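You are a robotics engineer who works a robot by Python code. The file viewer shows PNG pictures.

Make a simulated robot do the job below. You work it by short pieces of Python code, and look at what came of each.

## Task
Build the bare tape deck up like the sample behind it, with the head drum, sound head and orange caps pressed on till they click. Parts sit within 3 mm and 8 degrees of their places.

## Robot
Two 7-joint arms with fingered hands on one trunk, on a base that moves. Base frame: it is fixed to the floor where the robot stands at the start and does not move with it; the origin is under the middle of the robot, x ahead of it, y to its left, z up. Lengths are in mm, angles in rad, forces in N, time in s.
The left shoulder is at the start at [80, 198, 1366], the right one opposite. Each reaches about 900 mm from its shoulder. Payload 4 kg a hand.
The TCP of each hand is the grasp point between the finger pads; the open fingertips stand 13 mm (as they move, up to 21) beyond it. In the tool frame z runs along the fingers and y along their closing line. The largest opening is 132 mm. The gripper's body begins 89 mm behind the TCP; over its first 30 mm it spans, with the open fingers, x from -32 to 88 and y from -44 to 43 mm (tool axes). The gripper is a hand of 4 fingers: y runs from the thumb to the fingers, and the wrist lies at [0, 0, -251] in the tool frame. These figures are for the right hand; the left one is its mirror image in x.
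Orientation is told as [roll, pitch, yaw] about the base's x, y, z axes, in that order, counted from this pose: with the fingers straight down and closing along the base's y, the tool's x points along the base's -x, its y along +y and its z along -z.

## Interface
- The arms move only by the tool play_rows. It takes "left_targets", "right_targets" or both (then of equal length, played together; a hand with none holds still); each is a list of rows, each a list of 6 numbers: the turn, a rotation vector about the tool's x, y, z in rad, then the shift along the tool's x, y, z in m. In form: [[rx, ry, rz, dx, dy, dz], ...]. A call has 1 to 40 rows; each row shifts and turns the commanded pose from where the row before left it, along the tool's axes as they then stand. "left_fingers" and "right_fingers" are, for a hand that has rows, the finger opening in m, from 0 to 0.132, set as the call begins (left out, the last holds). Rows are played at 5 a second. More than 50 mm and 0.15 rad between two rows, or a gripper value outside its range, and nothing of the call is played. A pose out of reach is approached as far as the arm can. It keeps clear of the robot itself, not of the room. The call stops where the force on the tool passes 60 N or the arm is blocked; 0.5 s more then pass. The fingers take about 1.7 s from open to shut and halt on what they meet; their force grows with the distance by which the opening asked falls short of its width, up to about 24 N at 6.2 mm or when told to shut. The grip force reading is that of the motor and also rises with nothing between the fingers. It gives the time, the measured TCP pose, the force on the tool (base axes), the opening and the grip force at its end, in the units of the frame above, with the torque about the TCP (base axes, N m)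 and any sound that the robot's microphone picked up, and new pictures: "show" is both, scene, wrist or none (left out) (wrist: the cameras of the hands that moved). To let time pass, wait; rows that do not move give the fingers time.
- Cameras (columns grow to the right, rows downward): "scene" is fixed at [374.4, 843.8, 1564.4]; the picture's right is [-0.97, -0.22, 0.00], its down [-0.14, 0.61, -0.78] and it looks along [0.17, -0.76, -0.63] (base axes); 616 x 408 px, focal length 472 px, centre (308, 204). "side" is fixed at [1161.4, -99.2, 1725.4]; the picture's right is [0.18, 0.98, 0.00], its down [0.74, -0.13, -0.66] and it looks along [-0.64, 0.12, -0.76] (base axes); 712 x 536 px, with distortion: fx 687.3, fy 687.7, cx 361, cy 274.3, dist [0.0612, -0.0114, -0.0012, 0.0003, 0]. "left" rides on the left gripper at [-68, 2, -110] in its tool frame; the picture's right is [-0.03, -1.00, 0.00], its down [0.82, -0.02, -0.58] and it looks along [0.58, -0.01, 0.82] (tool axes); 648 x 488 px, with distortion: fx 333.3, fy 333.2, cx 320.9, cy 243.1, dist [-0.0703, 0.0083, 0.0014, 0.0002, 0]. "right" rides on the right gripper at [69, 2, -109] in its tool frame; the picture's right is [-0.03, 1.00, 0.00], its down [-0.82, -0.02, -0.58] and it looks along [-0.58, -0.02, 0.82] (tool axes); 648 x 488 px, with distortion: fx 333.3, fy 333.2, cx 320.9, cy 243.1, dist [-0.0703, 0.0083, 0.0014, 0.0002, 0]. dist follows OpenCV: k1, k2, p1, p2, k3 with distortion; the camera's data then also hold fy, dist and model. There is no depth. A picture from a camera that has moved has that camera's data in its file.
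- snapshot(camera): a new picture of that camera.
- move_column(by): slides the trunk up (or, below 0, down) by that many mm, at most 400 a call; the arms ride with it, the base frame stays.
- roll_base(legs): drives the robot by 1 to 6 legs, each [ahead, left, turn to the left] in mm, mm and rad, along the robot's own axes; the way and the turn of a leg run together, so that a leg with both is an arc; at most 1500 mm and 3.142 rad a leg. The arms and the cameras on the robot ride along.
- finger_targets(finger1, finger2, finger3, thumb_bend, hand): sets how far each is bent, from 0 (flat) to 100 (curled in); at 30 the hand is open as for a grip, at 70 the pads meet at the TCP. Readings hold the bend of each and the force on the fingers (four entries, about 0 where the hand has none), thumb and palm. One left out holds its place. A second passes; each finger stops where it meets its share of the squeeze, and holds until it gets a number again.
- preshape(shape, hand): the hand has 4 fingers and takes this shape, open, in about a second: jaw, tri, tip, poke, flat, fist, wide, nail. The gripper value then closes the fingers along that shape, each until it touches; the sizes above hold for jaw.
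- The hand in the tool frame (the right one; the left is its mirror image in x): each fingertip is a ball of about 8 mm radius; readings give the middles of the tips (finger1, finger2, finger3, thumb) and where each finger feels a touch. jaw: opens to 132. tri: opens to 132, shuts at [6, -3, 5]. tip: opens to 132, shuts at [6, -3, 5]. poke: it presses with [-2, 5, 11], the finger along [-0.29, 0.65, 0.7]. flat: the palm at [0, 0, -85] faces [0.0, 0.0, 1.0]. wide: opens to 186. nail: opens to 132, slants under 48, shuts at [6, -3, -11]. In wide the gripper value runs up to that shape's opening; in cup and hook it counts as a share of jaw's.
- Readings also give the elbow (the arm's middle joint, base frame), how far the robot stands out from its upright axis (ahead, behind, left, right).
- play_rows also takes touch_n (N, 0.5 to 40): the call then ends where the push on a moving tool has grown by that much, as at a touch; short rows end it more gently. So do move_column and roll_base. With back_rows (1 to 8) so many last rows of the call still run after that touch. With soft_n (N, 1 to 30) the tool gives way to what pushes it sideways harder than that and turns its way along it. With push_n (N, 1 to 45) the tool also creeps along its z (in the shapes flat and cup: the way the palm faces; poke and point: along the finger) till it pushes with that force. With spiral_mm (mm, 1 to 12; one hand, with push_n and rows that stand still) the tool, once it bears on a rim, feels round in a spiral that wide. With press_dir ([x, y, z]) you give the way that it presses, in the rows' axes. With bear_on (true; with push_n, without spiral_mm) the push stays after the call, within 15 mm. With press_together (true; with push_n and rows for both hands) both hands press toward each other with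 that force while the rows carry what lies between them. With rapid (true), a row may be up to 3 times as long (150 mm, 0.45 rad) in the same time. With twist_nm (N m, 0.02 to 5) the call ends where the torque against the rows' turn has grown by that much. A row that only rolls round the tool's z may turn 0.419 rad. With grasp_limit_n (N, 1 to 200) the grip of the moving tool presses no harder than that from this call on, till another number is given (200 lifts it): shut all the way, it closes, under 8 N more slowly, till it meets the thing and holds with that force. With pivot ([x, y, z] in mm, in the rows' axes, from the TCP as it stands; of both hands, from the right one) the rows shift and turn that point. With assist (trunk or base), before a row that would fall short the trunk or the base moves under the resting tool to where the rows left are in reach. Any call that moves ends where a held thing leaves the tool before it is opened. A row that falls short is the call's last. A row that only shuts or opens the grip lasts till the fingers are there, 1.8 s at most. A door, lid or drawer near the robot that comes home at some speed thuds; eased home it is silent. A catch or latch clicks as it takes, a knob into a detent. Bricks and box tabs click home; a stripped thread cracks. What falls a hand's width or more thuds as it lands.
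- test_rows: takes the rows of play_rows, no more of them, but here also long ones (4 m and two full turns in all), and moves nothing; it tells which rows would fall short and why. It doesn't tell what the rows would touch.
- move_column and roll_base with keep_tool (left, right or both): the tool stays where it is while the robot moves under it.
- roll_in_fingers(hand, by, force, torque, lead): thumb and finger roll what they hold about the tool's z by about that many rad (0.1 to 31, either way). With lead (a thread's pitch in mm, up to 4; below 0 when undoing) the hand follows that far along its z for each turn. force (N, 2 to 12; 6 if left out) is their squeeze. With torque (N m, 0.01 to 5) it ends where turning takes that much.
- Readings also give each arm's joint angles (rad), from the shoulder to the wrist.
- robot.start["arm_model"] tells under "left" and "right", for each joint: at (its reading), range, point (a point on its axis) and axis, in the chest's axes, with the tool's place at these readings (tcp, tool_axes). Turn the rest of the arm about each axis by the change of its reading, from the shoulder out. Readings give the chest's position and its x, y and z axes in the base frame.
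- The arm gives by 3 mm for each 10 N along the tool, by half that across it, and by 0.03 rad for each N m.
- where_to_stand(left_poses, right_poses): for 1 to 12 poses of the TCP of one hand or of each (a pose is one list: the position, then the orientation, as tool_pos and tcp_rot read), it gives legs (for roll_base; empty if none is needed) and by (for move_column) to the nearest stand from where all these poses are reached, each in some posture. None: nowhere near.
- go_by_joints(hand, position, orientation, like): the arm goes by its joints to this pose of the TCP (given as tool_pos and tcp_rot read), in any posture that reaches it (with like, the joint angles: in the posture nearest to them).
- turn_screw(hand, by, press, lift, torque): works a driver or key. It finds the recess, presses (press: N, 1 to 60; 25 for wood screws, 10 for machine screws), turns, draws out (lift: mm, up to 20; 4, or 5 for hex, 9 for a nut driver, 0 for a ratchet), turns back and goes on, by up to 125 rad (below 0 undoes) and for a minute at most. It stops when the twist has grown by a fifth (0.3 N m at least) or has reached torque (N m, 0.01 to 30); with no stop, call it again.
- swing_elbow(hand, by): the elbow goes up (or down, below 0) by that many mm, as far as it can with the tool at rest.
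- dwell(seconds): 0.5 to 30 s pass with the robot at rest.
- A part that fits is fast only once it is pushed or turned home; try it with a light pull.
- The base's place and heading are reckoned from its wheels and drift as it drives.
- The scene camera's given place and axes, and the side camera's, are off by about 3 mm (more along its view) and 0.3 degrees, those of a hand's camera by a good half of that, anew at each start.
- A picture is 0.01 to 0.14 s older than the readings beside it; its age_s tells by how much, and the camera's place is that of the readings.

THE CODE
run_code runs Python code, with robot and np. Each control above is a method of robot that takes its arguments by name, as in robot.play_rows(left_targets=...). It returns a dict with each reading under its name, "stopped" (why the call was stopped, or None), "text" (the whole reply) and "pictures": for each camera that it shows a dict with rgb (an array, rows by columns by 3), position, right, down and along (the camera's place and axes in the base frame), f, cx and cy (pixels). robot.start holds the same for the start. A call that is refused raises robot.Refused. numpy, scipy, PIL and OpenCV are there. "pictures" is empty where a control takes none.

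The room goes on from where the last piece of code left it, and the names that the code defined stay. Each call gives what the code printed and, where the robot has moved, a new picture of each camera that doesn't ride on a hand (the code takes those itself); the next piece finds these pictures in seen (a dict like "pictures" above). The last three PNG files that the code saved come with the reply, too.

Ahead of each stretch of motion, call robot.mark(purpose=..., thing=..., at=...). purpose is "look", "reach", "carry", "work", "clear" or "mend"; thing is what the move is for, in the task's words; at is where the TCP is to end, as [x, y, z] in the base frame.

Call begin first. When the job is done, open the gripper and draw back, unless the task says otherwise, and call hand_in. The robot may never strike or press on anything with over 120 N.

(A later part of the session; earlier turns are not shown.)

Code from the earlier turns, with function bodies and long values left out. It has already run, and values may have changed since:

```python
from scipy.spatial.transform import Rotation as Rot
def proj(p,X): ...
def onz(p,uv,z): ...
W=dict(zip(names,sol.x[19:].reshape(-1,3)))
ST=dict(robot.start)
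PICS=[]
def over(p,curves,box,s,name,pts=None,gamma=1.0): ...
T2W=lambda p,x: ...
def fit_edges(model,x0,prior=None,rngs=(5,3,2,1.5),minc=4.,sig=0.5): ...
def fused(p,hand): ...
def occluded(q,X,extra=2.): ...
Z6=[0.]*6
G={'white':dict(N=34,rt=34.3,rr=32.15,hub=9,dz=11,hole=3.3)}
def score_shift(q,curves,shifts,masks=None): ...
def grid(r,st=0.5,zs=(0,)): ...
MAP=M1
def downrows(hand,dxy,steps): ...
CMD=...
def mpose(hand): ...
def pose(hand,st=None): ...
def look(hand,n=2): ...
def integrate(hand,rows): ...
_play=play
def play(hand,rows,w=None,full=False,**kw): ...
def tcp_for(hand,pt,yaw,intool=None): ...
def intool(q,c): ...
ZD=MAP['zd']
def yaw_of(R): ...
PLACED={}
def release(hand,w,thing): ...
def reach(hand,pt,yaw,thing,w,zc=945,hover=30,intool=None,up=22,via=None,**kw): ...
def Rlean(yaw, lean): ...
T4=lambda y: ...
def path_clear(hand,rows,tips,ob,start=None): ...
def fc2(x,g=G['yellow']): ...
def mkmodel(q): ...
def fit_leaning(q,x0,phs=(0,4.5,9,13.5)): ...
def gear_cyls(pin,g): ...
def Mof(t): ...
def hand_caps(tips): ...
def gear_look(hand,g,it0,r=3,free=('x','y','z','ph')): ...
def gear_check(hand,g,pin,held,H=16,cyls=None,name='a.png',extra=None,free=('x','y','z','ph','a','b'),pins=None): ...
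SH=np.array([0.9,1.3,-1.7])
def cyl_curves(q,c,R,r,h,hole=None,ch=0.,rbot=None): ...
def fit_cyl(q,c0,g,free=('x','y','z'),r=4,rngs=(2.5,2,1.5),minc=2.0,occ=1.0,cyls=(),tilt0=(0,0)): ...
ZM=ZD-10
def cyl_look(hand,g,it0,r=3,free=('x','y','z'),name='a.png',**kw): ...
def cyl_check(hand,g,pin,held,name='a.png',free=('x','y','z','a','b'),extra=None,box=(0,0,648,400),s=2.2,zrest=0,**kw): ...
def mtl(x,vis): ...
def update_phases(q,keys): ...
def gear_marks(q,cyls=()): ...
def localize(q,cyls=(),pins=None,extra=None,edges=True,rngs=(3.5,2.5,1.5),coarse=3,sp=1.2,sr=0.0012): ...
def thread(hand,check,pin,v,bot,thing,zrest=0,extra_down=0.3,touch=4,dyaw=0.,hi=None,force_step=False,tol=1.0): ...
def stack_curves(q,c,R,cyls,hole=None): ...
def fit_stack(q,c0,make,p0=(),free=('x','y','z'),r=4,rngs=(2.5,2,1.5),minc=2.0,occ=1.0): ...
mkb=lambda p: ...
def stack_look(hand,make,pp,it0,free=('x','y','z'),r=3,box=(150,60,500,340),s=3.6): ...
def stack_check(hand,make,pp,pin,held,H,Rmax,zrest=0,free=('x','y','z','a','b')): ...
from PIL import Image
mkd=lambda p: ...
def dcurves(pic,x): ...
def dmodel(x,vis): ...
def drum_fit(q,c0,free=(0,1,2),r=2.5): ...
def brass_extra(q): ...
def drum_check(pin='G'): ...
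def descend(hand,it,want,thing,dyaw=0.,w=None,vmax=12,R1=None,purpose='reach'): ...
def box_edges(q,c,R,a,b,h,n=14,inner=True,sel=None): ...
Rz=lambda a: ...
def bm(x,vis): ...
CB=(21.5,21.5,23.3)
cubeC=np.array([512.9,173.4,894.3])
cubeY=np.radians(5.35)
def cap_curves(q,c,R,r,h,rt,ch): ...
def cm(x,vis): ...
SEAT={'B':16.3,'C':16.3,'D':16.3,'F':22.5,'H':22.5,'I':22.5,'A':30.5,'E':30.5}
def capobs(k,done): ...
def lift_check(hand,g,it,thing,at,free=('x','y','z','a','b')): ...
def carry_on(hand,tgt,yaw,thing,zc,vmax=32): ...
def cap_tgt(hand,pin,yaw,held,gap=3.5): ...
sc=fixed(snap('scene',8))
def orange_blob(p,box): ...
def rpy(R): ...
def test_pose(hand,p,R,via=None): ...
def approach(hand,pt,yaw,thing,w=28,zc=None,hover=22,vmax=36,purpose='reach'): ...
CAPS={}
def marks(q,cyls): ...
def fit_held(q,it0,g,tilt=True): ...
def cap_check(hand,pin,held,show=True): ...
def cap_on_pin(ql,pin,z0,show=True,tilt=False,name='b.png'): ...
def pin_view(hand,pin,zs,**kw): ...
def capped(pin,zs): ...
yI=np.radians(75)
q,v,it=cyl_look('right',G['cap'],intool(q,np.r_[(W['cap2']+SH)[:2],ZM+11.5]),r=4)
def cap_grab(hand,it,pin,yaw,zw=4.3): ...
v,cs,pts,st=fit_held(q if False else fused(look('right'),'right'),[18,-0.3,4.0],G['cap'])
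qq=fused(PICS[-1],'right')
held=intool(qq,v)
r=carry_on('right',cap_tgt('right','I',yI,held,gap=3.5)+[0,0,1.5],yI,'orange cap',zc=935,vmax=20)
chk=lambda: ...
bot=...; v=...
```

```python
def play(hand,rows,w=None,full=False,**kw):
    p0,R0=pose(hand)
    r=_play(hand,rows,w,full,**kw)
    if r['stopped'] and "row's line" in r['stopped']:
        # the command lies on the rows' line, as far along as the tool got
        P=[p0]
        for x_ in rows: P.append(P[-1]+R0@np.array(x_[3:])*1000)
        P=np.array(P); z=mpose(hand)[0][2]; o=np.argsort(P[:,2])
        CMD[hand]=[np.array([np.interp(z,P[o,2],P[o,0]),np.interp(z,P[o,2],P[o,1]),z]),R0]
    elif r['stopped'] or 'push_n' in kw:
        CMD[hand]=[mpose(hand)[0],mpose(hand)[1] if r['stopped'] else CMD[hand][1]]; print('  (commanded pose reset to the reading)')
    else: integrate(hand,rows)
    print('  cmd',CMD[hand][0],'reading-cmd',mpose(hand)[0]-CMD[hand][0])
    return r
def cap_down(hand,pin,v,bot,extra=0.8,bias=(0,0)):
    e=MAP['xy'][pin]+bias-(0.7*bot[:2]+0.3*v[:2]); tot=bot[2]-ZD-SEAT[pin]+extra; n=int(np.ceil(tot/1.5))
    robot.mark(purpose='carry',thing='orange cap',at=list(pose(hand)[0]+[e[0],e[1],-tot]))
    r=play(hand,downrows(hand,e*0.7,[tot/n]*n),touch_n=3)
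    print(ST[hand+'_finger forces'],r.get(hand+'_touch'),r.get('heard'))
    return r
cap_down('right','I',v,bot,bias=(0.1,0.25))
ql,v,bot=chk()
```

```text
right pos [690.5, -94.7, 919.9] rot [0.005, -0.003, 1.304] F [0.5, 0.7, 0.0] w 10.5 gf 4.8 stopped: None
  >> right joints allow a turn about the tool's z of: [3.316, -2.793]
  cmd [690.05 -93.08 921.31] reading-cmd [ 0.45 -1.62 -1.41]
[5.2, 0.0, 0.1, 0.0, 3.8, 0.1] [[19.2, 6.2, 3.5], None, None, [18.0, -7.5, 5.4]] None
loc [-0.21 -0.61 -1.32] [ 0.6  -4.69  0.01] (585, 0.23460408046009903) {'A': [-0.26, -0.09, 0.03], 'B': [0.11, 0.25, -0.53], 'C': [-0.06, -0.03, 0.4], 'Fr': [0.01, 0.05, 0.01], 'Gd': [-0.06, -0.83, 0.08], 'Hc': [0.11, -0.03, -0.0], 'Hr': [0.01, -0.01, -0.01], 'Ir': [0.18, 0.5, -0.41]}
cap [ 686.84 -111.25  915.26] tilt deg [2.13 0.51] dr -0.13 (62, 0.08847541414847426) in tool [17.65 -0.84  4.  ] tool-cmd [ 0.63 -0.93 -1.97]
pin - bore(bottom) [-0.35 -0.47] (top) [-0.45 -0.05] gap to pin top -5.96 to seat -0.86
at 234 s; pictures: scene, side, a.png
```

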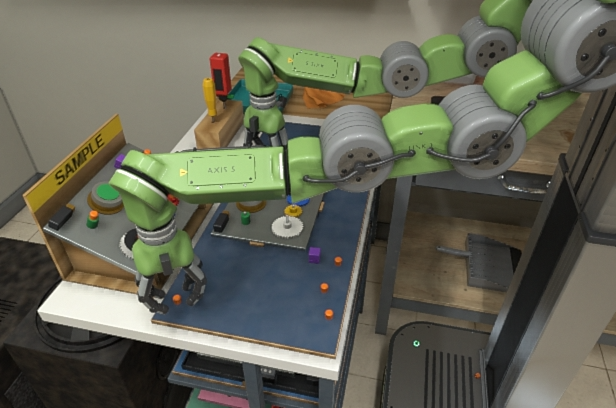

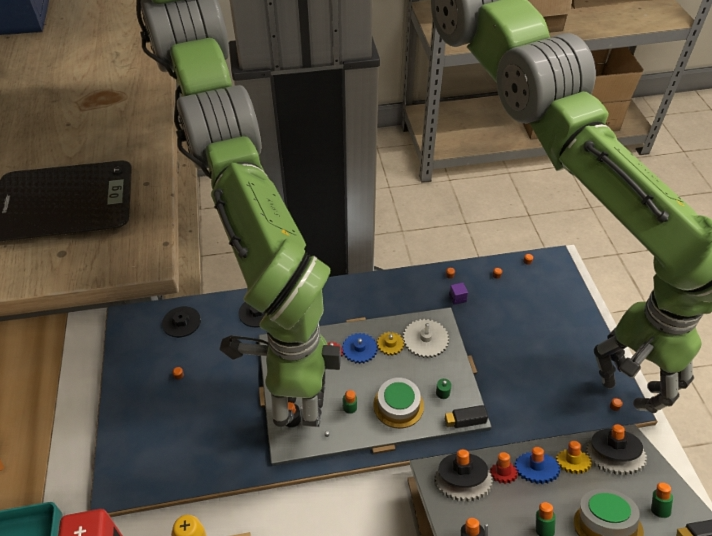

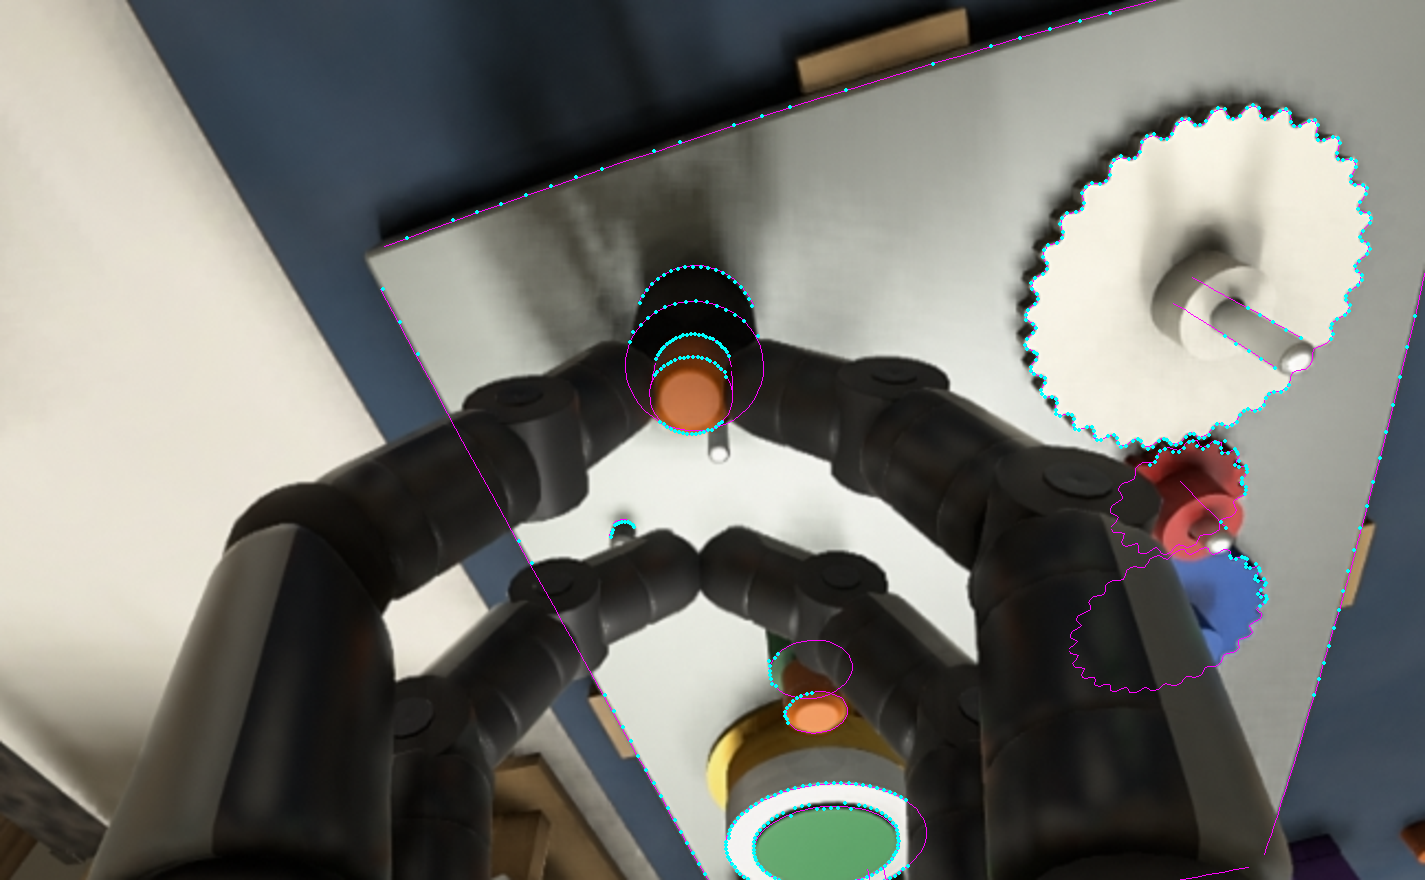

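```python
def firm(hand,lim=200):
    r=play(hand,[Z6]*3,grasp_limit_n=lim); ff=ST[hand+'_finger forces']; print(ff,r.get(hand+'_touch'),r.get('heard'))
    if min(ff[0],ff[4])<12:
        r=play(hand,[Z6]*2); ff=ST[hand+'_finger forces']; print(ff,r.get('heard'))
    return r
robot.mark(purpose='work',thing='orange cap',at=list(pose('right')[0]+[0,0,-2]))
firm('right')
ff=ST['right_finger forces']
if min(ff[0],ff[4])>12:
    r=play('right',[[0,0,0,0,0,0.0013]]*4+[Z6]); print(ST['right_finger forces'],r.get('right_touch'))
ql,x=pin_view('right','I',35.6)
```

```text
right pos [690.7, -94.9, 920.0] rot [0.003, -0.003, 1.304] F [-0.3, 1.8, -0.6] w 10.3 gf 24.4 stopped: None
  >> right joints allow a turn about the tool's z of: [3.316, -2.793]
  cmd [690.05 -93.08 921.31] reading-cmd [ 0.65 -1.82 -1.31]
[22.2, 0.1, 0.0, 0.0, 21.6, 0.1] [[19.3, 5.7, 3.9], None, None, [17.6, -6.7, 3.6]] None
right pos [690.0, -93.9, 917.1] rot [-0.001, -0.002, 1.304] F [0.3, 0.7, 3.9] w 10.8 gf 23.9 stopped: None
  >> right joints allow a turn about the tool's z of: [3.316, -2.793]
  cmd [690.05 -93.08 916.11] reading-cmd [-0.05 -0.82  0.99]
[23.2, 0.0, 0.0, 0.0, 23.5, 0.1] [[18.6, 7.6, 3.2], None, None, [17.7, -6.8, 4.7]]
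loc [-0.43 -0.67 -1.16] [ 1.5  -2.96  0.32] (586, 0.2474886880235391) {'A': [-0.26, -0.1, 0.03], 'B': [0.09, 0.34, 0.78], 'C': [-0.07, -0.04, 0.54], 'Fr': [0.0, 0.08, 0.01], 'Gd': [-0.06, -0.64, 0.01], 'Hc': [0.09, 0.01, 0.0], 'Hr': [-0.04, -0.03, -0.0], 'Ir': [0.22, 0.52, -0.44]}
tool [690.57 -93.97 917.17] tool-cmd [ 0.52 -0.89  1.05]
cap shoulder over deck 34.76 bottom 23.26 dxy [-0.13  0.18] tilt [0.13 0.29] (46, 0.2526437086988176) in tool [17.67 -0.37  1.81]
at 236 s; pictures: scene, side, b.png
```

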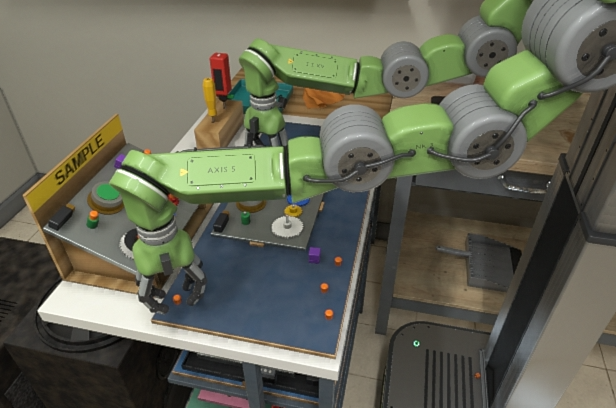

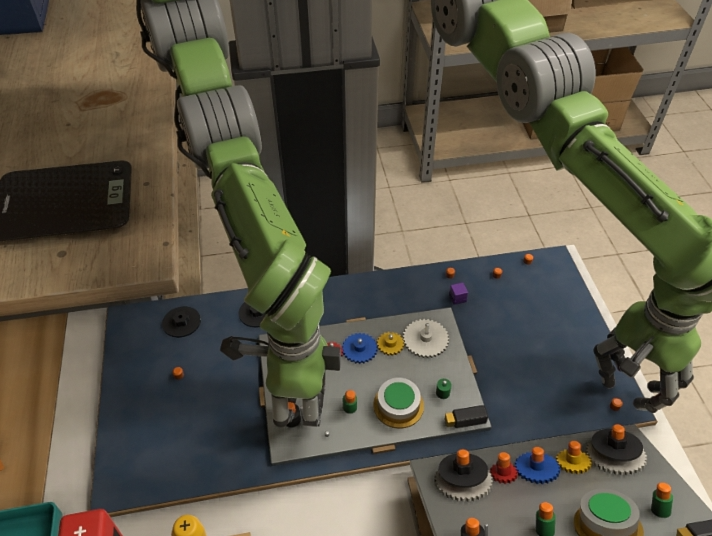

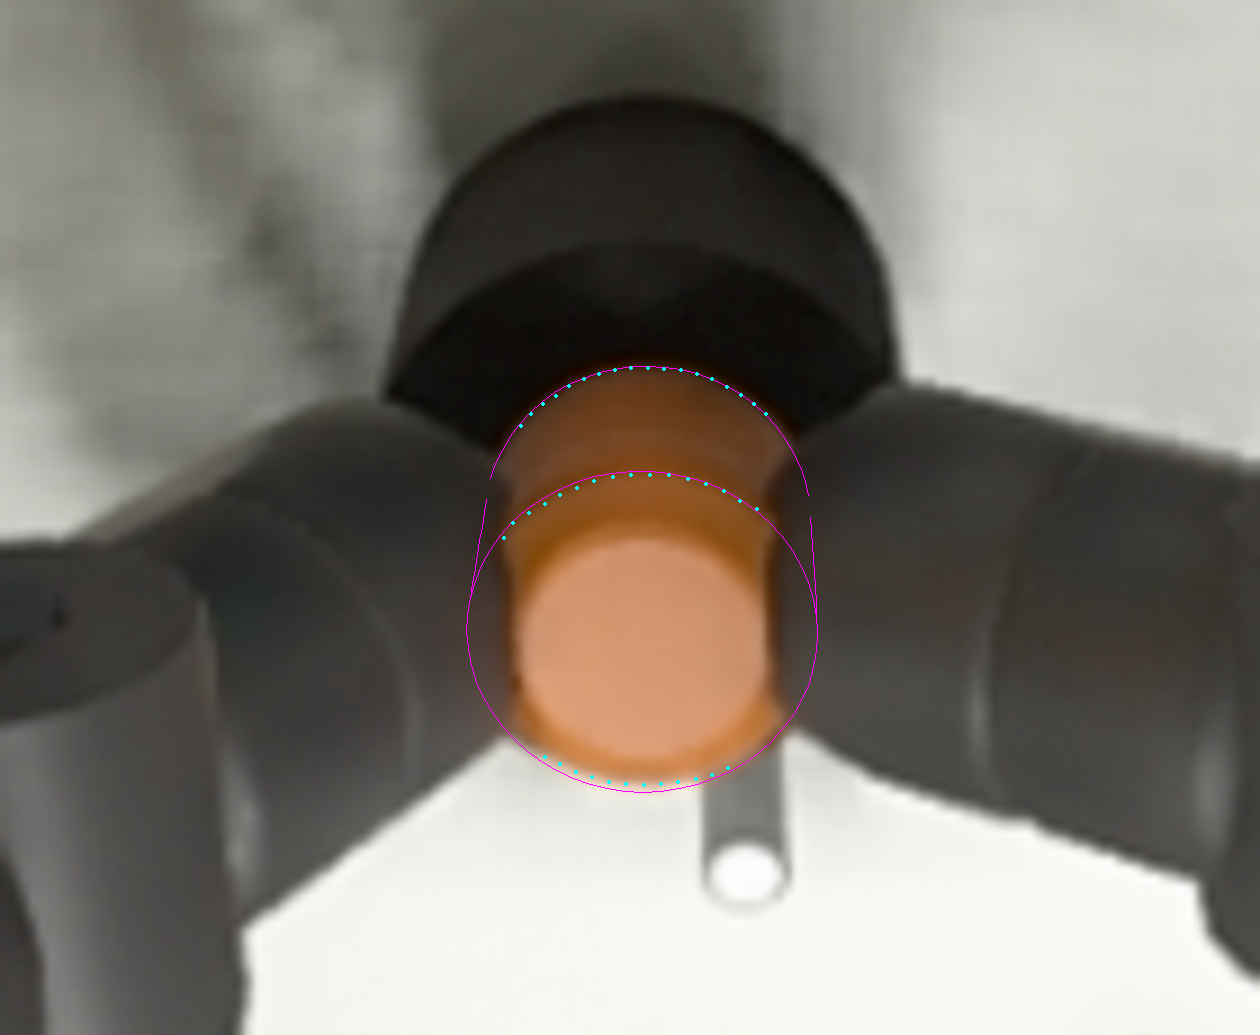

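```python
r=play('right',[[0,0,0,0,0,0.0015]]*2+[Z6]*2); print(ST['right_finger forces'],r.get('right_touch'),r.get('right_mean force'))
ql,x=pin_view('right','I',35.)
```

```text
right pos [690.5, -93.4, 917.0] rot [0.0, 0.0, 1.301] F [-1.3, -0.7, 8.2] w 10.9 gf 24.2 stopped: None
  >> right joints allow a turn about the tool's z of: [3.316, -2.793]
  cmd [690.05 -93.08 913.11] reading-cmd [ 0.45 -0.32  3.89]
[24.9, 0.1, 0.0, 0.0, 23.6, 0.0] [[19.0, 7.6, 3.7], None, None, [18.1, -7.8, 3.8]] [-0.77, 0.31, 8.25]
loc [ 0.45 -0.91 -1.31] [ 1.48 -4.34  0.81] (586, 0.26032851943582846) {'A': [-0.27, -0.07, -0.05], 'B': [0.1, 0.24, -0.1], 'C': [-0.07, -0.02, 0.68], 'Fr': [0.01, 0.05, 0.02], 'Gd': [-0.1, -0.84, 0.06], 'Hc': [0.09, -0.0, 0.01], 'Hr': [-0.04, -0.01, -0.01], 'Ir': [0.2, 0.49, -0.66]}
tool [691.15 -93.91 916.26] tool-cmd [ 1.11 -0.83  3.14]
cap shoulder over deck 34.64 bottom 23.14 dxy [0.03 0.11] tilt [ 0.15 -0.1 ] (48, 0.2474499311229899) in tool [17.91 -0.03  1.04]
at 238 s; pictures: scene, side, b.png
```

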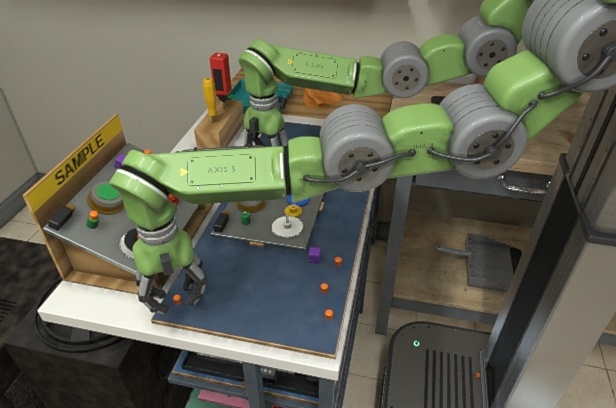

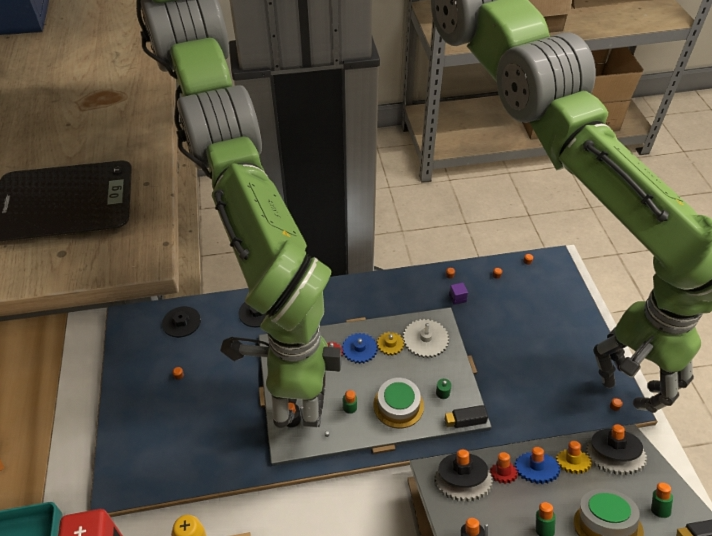

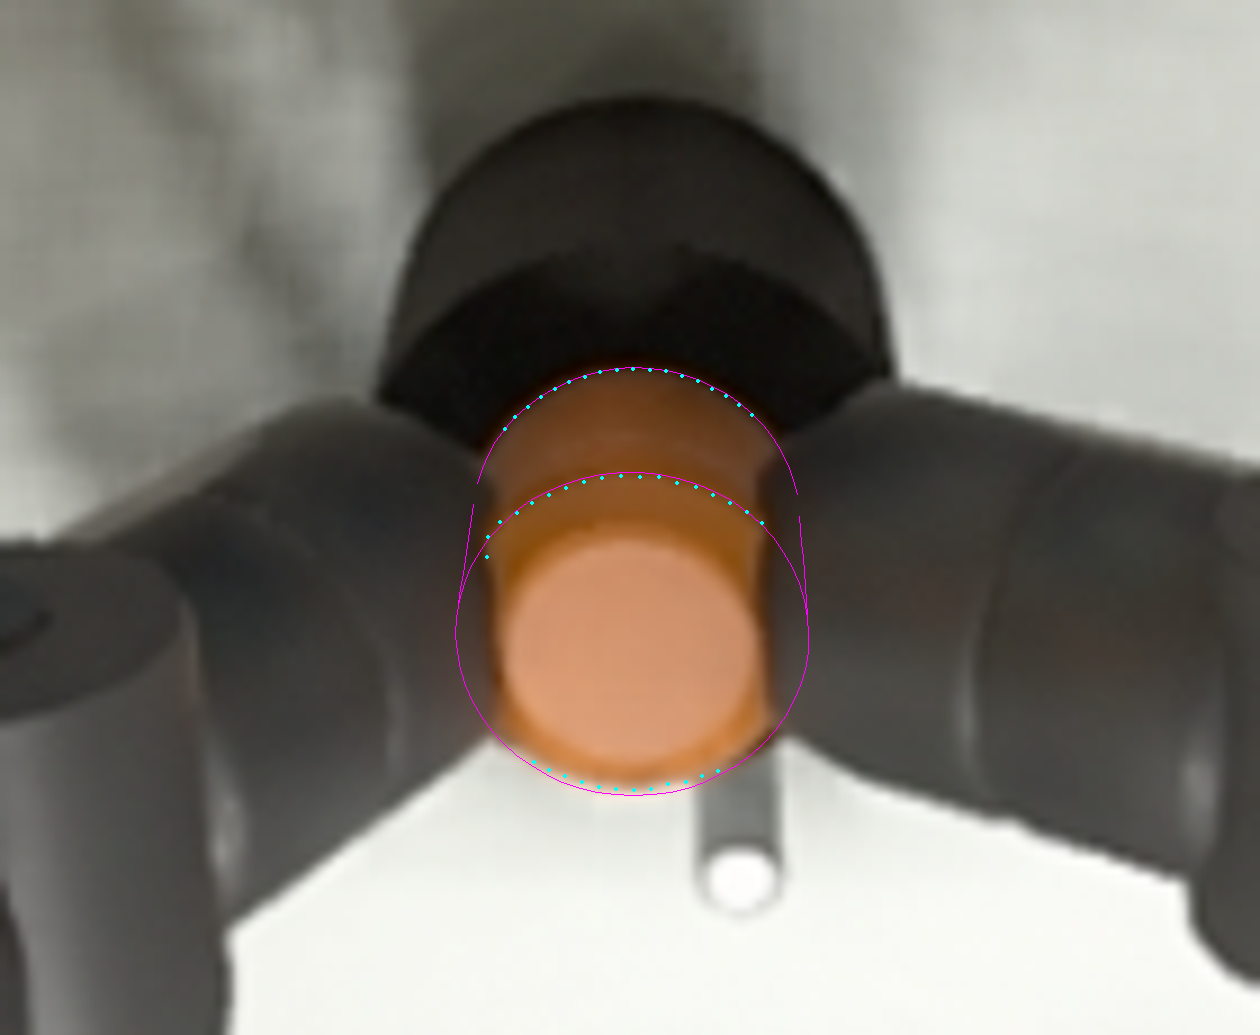

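```python
r=play('right',[[0,0,0,0,0,0.0017]]*2+[Z6]*2); print(ST['right_finger forces'],r.get('right_touch'),r.get('right_mean force'))
ql,x=pin_view('right','I',35.)
```

```text
right pos [691.7, -94.4, 915.5] rot [-0.004, 0.001, 1.302] F [-2.6, -0.4, 12.5] w 10.3 gf 23.9 stopped: None
  >> right joints allow a turn about the tool's z of: [3.316, -2.793] | heard: snap
  cmd [690.05 -93.08 909.71] reading-cmd [ 1.65 -1.32  5.79]
[29.6, 0.0, 0.0, 0.0, 29.3, 0.0] [[17.6, 6.5, 4.7], None, None, [17.7, -7.9, 4.7]] [-2.24, 0.09, 12.55]
loc [-1.01 -0.12 -0.88] [ 1.2  -4.74  0.47] (577, 0.24507432079587965) {'A': [-0.22, -0.12, 0.06], 'B': [0.11, 0.34, 1.17], 'C': [-0.12, -0.06, 0.87], 'Fr': [-0.01, 0.08, 0.0], 'Gd': [-0.0, -0.52, -0.01], 'Hc': [0.1, 0.0, 0.01], 'Hr': [-0.02, 0.01, -0.01], 'Ir': [0.1, 0.69, 0.02]}
tool [690.97 -93.62 914.83] tool-cmd [ 0.92 -0.54  5.12]
cap shoulder over deck 35.21 bottom 23.71 dxy [-0.03  0.08] tilt [-0.21  0.19] (36, 0.2974743037361804) in tool [18.18 -0.25 -0.93]
at 238 s; pictures: scene, side, b.png
```

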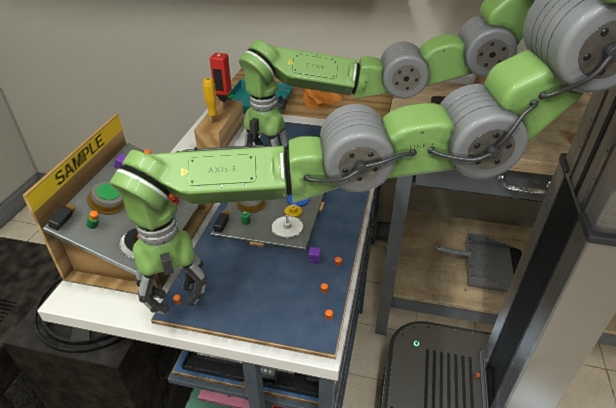

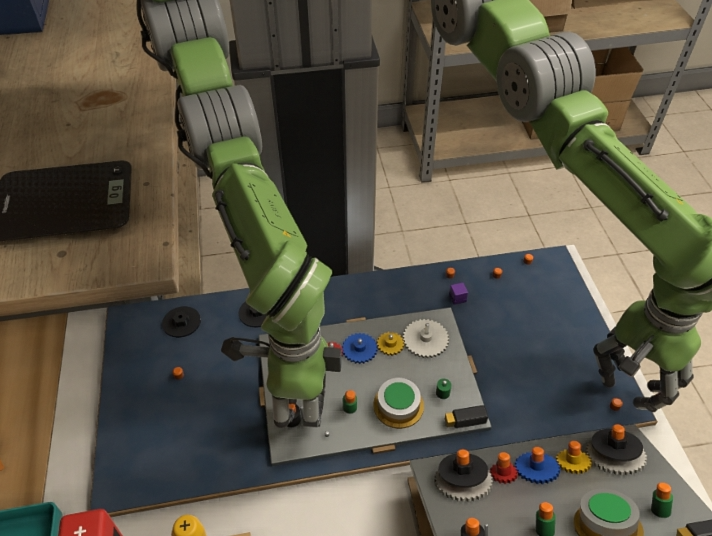

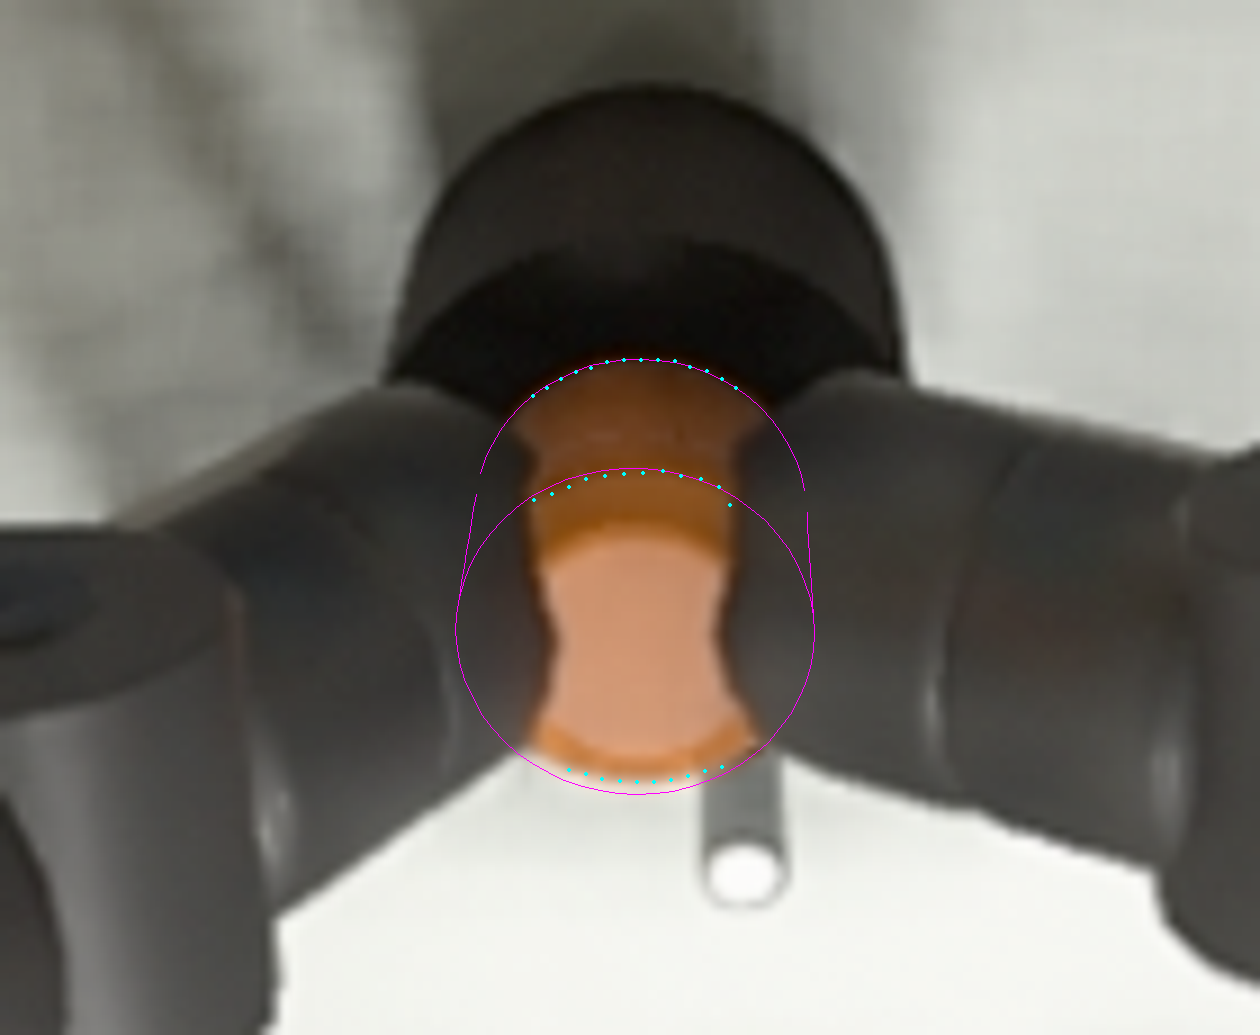

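```python
def pull(hand,thing,want=-3.,k=1.6):
    fz=ST[hand+'_contact_force'][2]; d=(fz-want)/k; d=min(d,11.5)
    robot.mark(purpose='work',thing=thing,at=list(mpose(hand)[0]+[0,0,2]))
    r=play(hand,[[0,0,0,0,0,-d*f/1000] for f in (0.4,0.35,0.25)]+[Z6,Z6]); print(ST[hand+'_finger forces'],r.get(hand+'_mean force'),r.get('heard'))
    return r
pull('right','orange cap')
ql,x=pin_view('right','I',35.)
```

```text
right pos [689.2, -93.9, 916.3] rot [0.002, -0.003, 1.306] F [2.2, -1.3, -3.5] w 10.2 gf 23.9 stopped: None
  >> right joints allow a turn about the tool's z of: [3.316, -2.793]
  cmd [690.05 -93.08 919.4 ] reading-cmd [-0.85 -0.82 -3.1 ]
[19.8, 0.1, 0.0, 0.0, 21.2, 0.1] [1.16, -0.51, -2.62] None
loc [ 0.27 -0.26 -0.65] [ 1.12 -2.71 -0.15] (582, 0.24906291206014208) {'A': [-0.2, -0.13, -0.02], 'B': [0.16, 0.36, 0.84], 'C': [-0.09, -0.04, 0.85], 'Fr': [-0.0, 0.07, 0.01], 'Gd': [-0.1, -0.77, 0.02], 'Hc': [0.13, 0.0, 0.0], 'Hr': [-0.04, 0.0, 0.01], 'Ir': [0.13, 0.71, -0.0]}
tool [690.4  -93.33 915.81] tool-cmd [ 0.35 -0.25 -3.59]
cap shoulder over deck 35.18 bottom 23.68 dxy [-0.02  0.07] tilt [-0.28  0.17] (36, 0.1579196019951507) in tool [18.33 -0.83  0.01]
at 240 s; pictures: scene, side, b.png
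```

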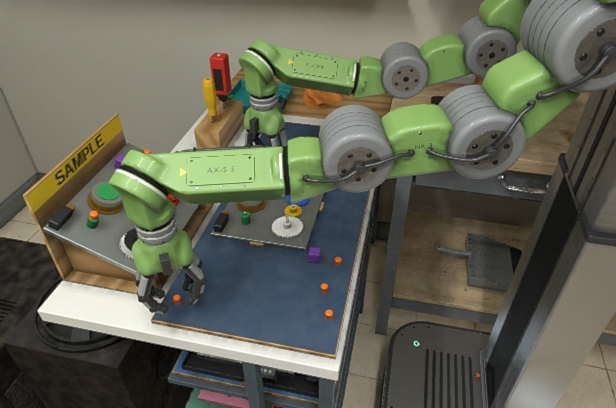

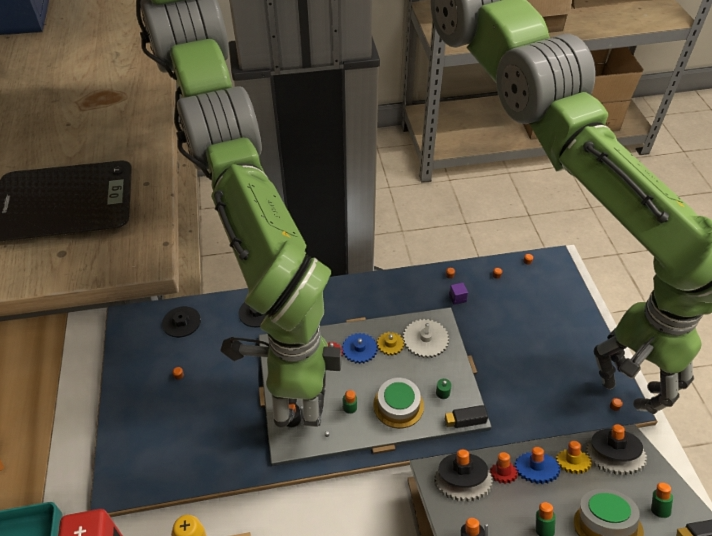

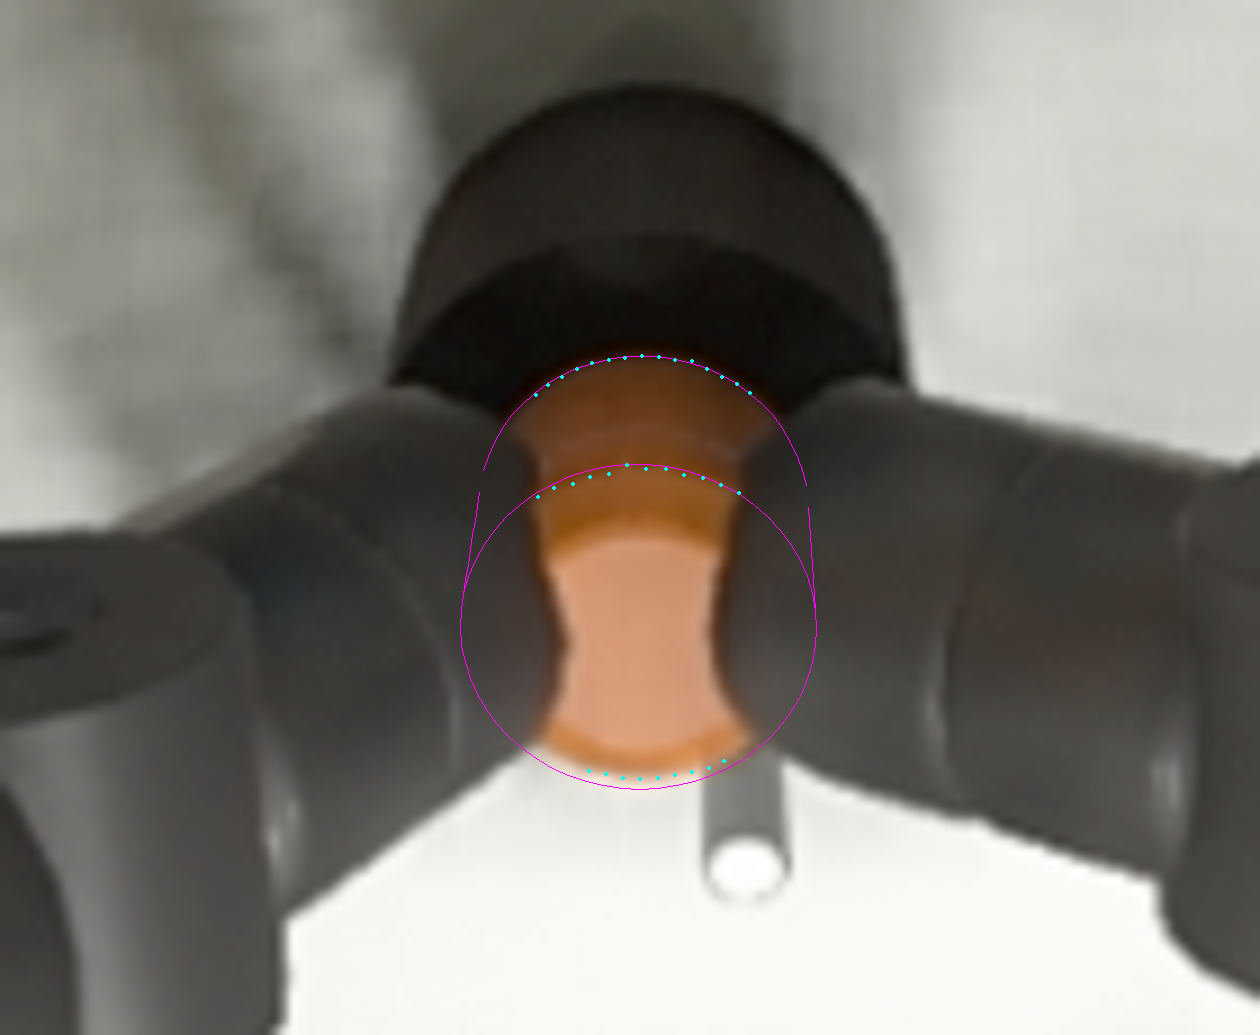

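```python
capped('I',35.2)
release('right',21,'orange cap')
reach('right',cubeC,cubeY,'sound head',w=40,zc=952,hover=24,up=22)
def fit_box(q,c0,yaw0,free=(0,1,2,3),r=3,dims=None,prior=None):
    dims=CB if dims is None else dims
    v0=np.array([*c0,yaw0,0,0,*dims],float)
    RR=lambda v:Rot.from_rotvec([v[4],v[5],0]).as_matrix()@Rz(v[3])
    C,sel=box_edges(q,v0[:3],RR(v0),*v0[6:])
    cur=lambda v:box_edges(q,v[:3],RR(v),*v[6:],sel=sel)[0]
    if r: sh=grid(r); v0[:3]+=sh[score_shift(q,C,sh,[~occluded(q,X,0) for X in C]).argmax()]
    def m(x,vis):
        v=v0.copy(); v[list(free)]=x
        return [(q,proj(q,X),~occluded(q,X,0.8) if vis else None) for X in cur(v)]
    x,pts,st=fit_edges(m,v0[list(free)],rngs=(3,2,1.5),minc=2.,prior=prior)
    v=v0.copy(); v[list(free)]=x
    return v,cur(v),np.vstack([a[1] for a in pts]),st
q=fused(look('right',3),'right'); qcube=q
v,cs,pts,st=fit_box(q,cubeC,cubeY,free=(0,1,3,6,7,8)); it=intool(q,v)
print(v,np.degrees(v[3]),st,it,np.degrees(yaw_of(q['tR'])))
over(q,cs,(220,80,420,240),6,'a.png',gamma=0.8,pts=pts)
```

```text
right pos [690.4, -94.5, 919.8] rot [0.002, -0.001, 1.305] F [0.3, 0.1, 0.0] w 19.2 gf 0.0 stopped: None
  >> right joints allow a turn about the tool's z of: [3.316, -2.793]
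  cmd [690.05 -93.08 919.4 ] reading-cmd [ 0.35 -1.42  0.4 ]
right pos [532.1, 176.4, 920.1] rot [0.003, 0.001, 0.09] F [-0.8, -0.4, 0.1] w 39.7 gf 0.0 stopped: None
  >> right joints allow a turn about the tool's z of: [1.571, -4.712]
  cmd [530.77 175.58 920.8 ] reading-cmd [ 1.33  0.82 -0.7 ]
[514.35 173.32 894.3    0.09   0.     0.    21.8   22.03  25.91] 5.06639520646048 (97, 0.20320409650416527) [17.69 -1.28 25.97] 5.143063329229553
at 245 s; pictures: scene, side, a.png
```

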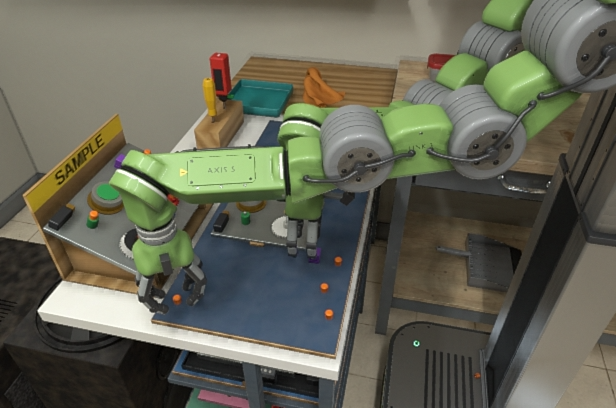

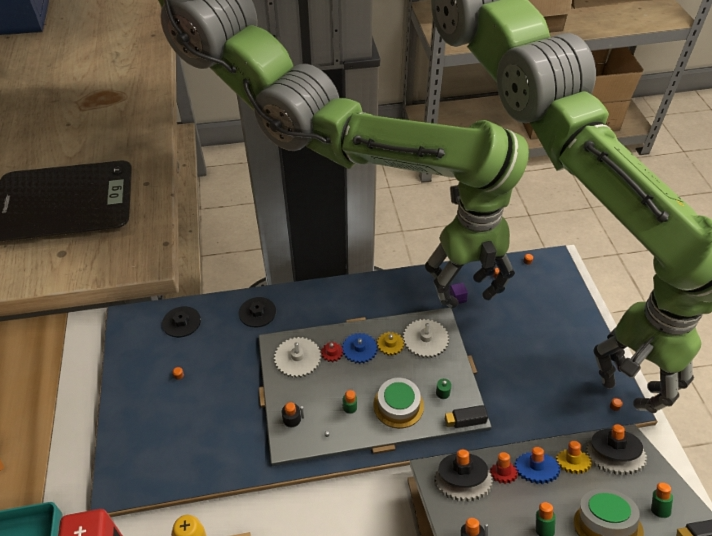

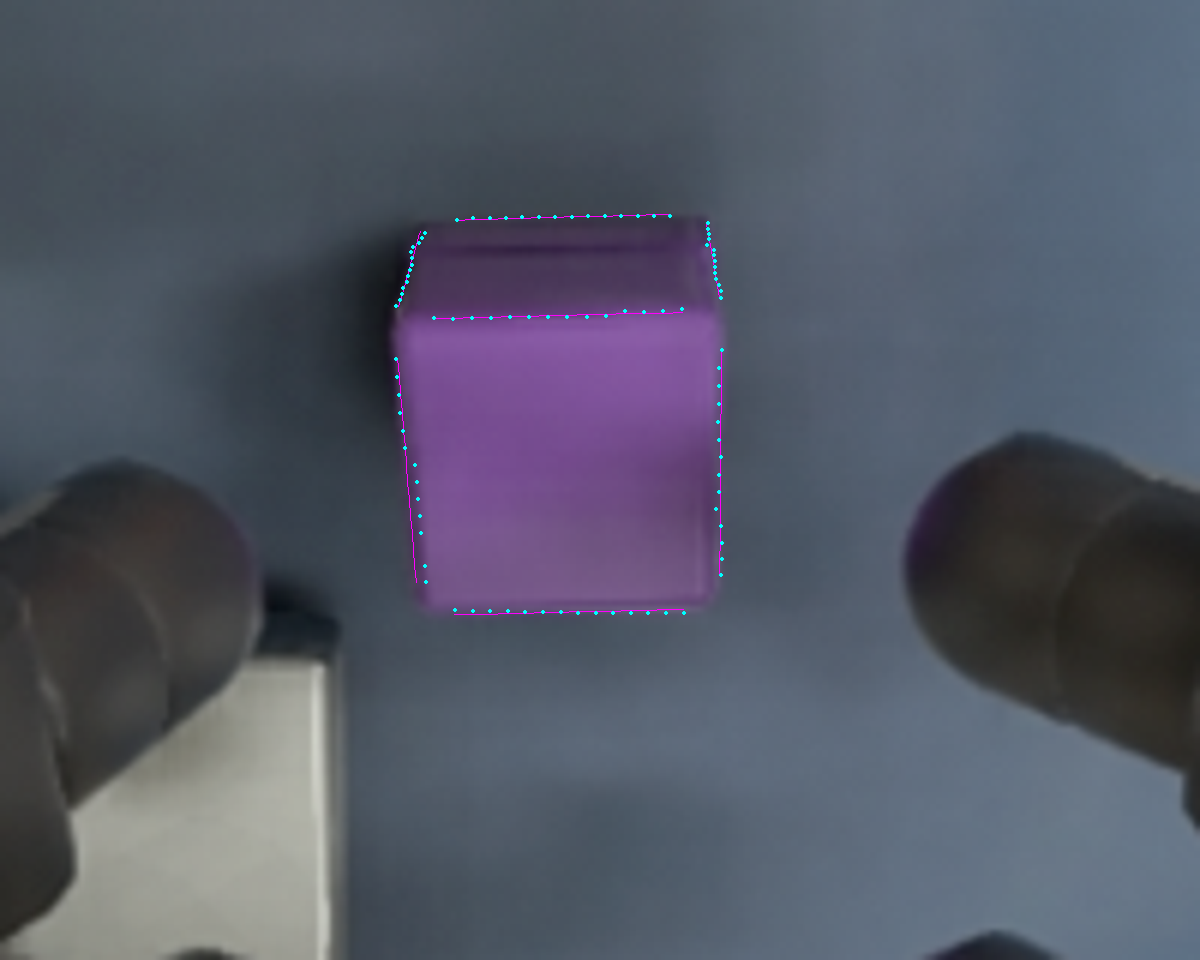

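```python
CB=(21.9,21.9,24.5)
v,cs,pts,st=fit_box(q,v[:3],v[3]); it=intool(q,v); print(it,st,np.degrees(v[3]))
descend('right',it,[18,-0.3,1.7],'sound head',w=32)
q=fused(look('right',3),'right')
v,cs,pts,st=fit_box(q,T2W(q,[18,-0.3,2]),cubeY); it=intool(q,v); print(it,st,np.degrees(v[3]),np.degrees(yaw_of(q['tR'])))
over(q,cs,(200,80,440,260),5,'a.png',gamma=0.8,pts=pts)
```

```text
[17.9  -1.22 25.5 ] (98, 0.2822793277811068) 5.317086896657974
right pos [531.4, 176.0, 895.7] rot [0.003, 0.001, 0.09] F [-0.3, 0.4, 0.5] w 31.4 gf 0.1 stopped: None
  >> right joints allow a turn about the tool's z of: [1.571, -4.712]
  cmd [530.96 174.67 897.  ] reading-cmd [ 0.44  1.33 -1.3 ]
[18.75 -1.16  2.85] (98, 0.18740825448038428) 4.732895985739806 5.196817338786941
at 246 s; pictures: scene, side, a.png
```

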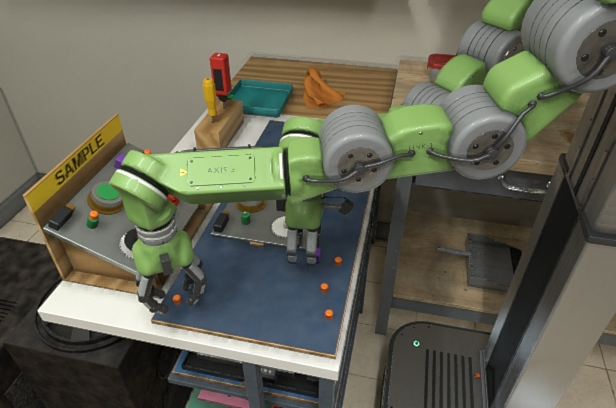

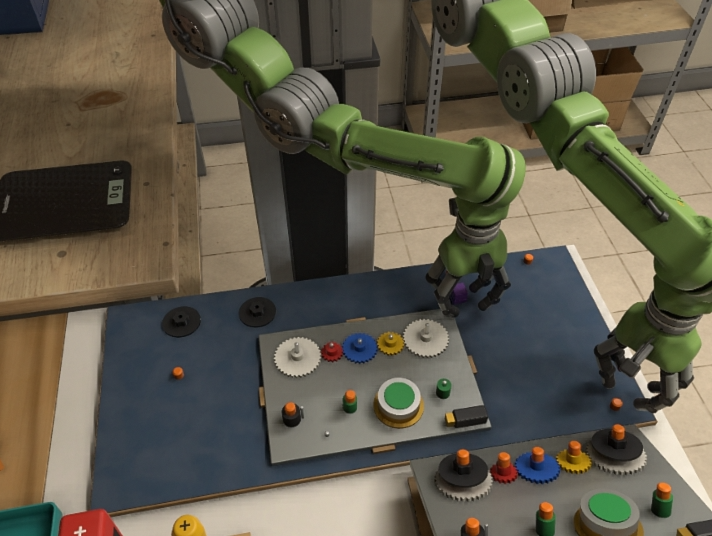

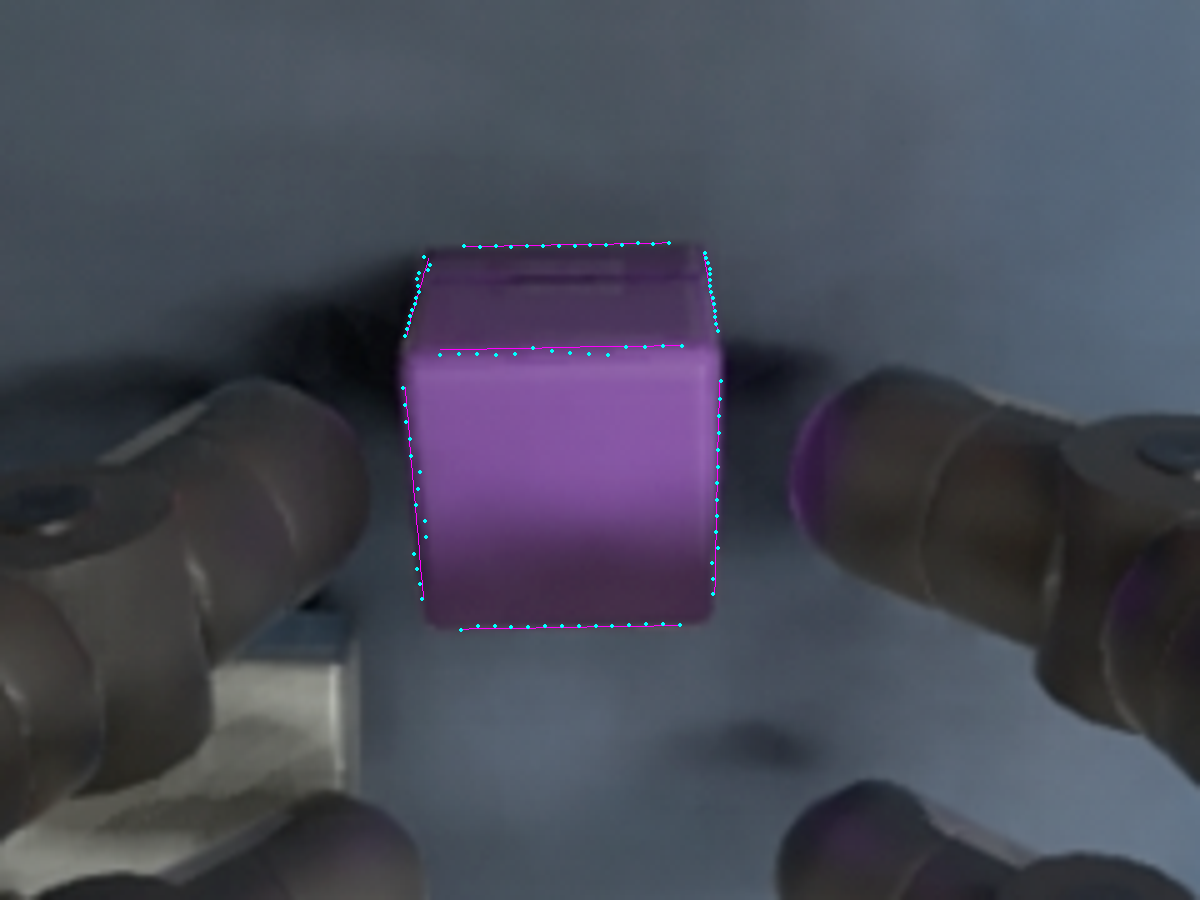

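```python
play('right',[[0,0,0,0.0006,-0.0008,0.0007]])
r=play('right',[Z6]*5,w=0,grasp_limit_n=8); ff=ST['right_finger forces']; print(ST['right_fingertips'],ff,r.get('right_touch'))
q=fused(look('right',3),'right')
v,cs,pts,st=fit_box(q,T2W(q,[18.2,-0.3,2]),cubeY,r=2); it=intool(q,v); print(it,st,np.degrees(v[3]))
if min(ff[0],ff[4])>4:
    robot.mark(purpose='carry',thing='sound head',at=list(tcp_for('right',np.r_[MAP['xy']['J'],ZD+34],0,it)))
    r=play('right',[[0,0,0,0,0,-0.004],[0,0,0,0,0,-0.008]]); print(ST['right_finger forces'],r.get('right_touch'))
    q=fused(look('right',3),'right')
    v,cs,pts,st=fit_box(q,T2W(q,it),cubeY,r=1.5,free=(0,1,2,3,4,5)); it2=intool(q,v); print(it2,st,np.degrees(v[3:6]))
over(q,cs,(200,80,440,260),5,'a.png',gamma=0.8,pts=pts)
```

```text
right pos [531.1, 173.4, 895.8] rot [0.0, -0.002, 0.091] F [0.9, 0.5, 4.0] w 31.9 gf 0.0 stopped: None
  >> right joints allow a turn about the tool's z of: [1.571, -4.712]
  cmd [530.44 173.82 896.3 ] reading-cmd [ 0.66 -0.42 -0.5 ]
right pos [531.6, 174.2, 895.2] rot [-0.002, 0.0, 0.091] F [1.4, 0.7, 0.2] w 12.7 gf 7.8 stopped: None
  >> right joints allow a turn about the tool's z of: [1.571, -4.712]
  cmd [530.44 173.82 896.3 ] reading-cmd [ 1.16  0.38 -1.1 ]
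[[18.3, 16.6, 5.7], [-18.2, 5.9, 3.9], [-18.9, -5.2, 4.5], [17.4, -15.4, 4.7]] [6.7, 0.1, 0.1, 0.1, 6.7, 0.1] [[17.8, 11.8, 5.5], None, None, [18.3, -10.1, 4.6]]
[17.27  1.05  0.62] (86, 0.18886780935837882) 4.9978848773275075
right pos [530.5, 172.9, 906.8] rot [0.0, -0.002, 0.091] F [0.3, 0.6, -0.1] w 11.8 gf 8.2 stopped: None
  >> right joints allow a turn about the tool's z of: [1.571, -4.712]
  cmd [530.44 173.82 908.3 ] reading-cmd [ 0.06 -0.92 -1.5 ]
[6.9, 0.0, 0.1, 0.0, 7.0, 0.1] [[17.5, 12.2, 5.0], None, None, [18.3, -9.6, 5.5]]
[17.46  0.84  0.42] (84, 0.1317954090603129) [ 4.51 -0.47 -0.37]
at 250 s; pictures: scene, side, a.png
```

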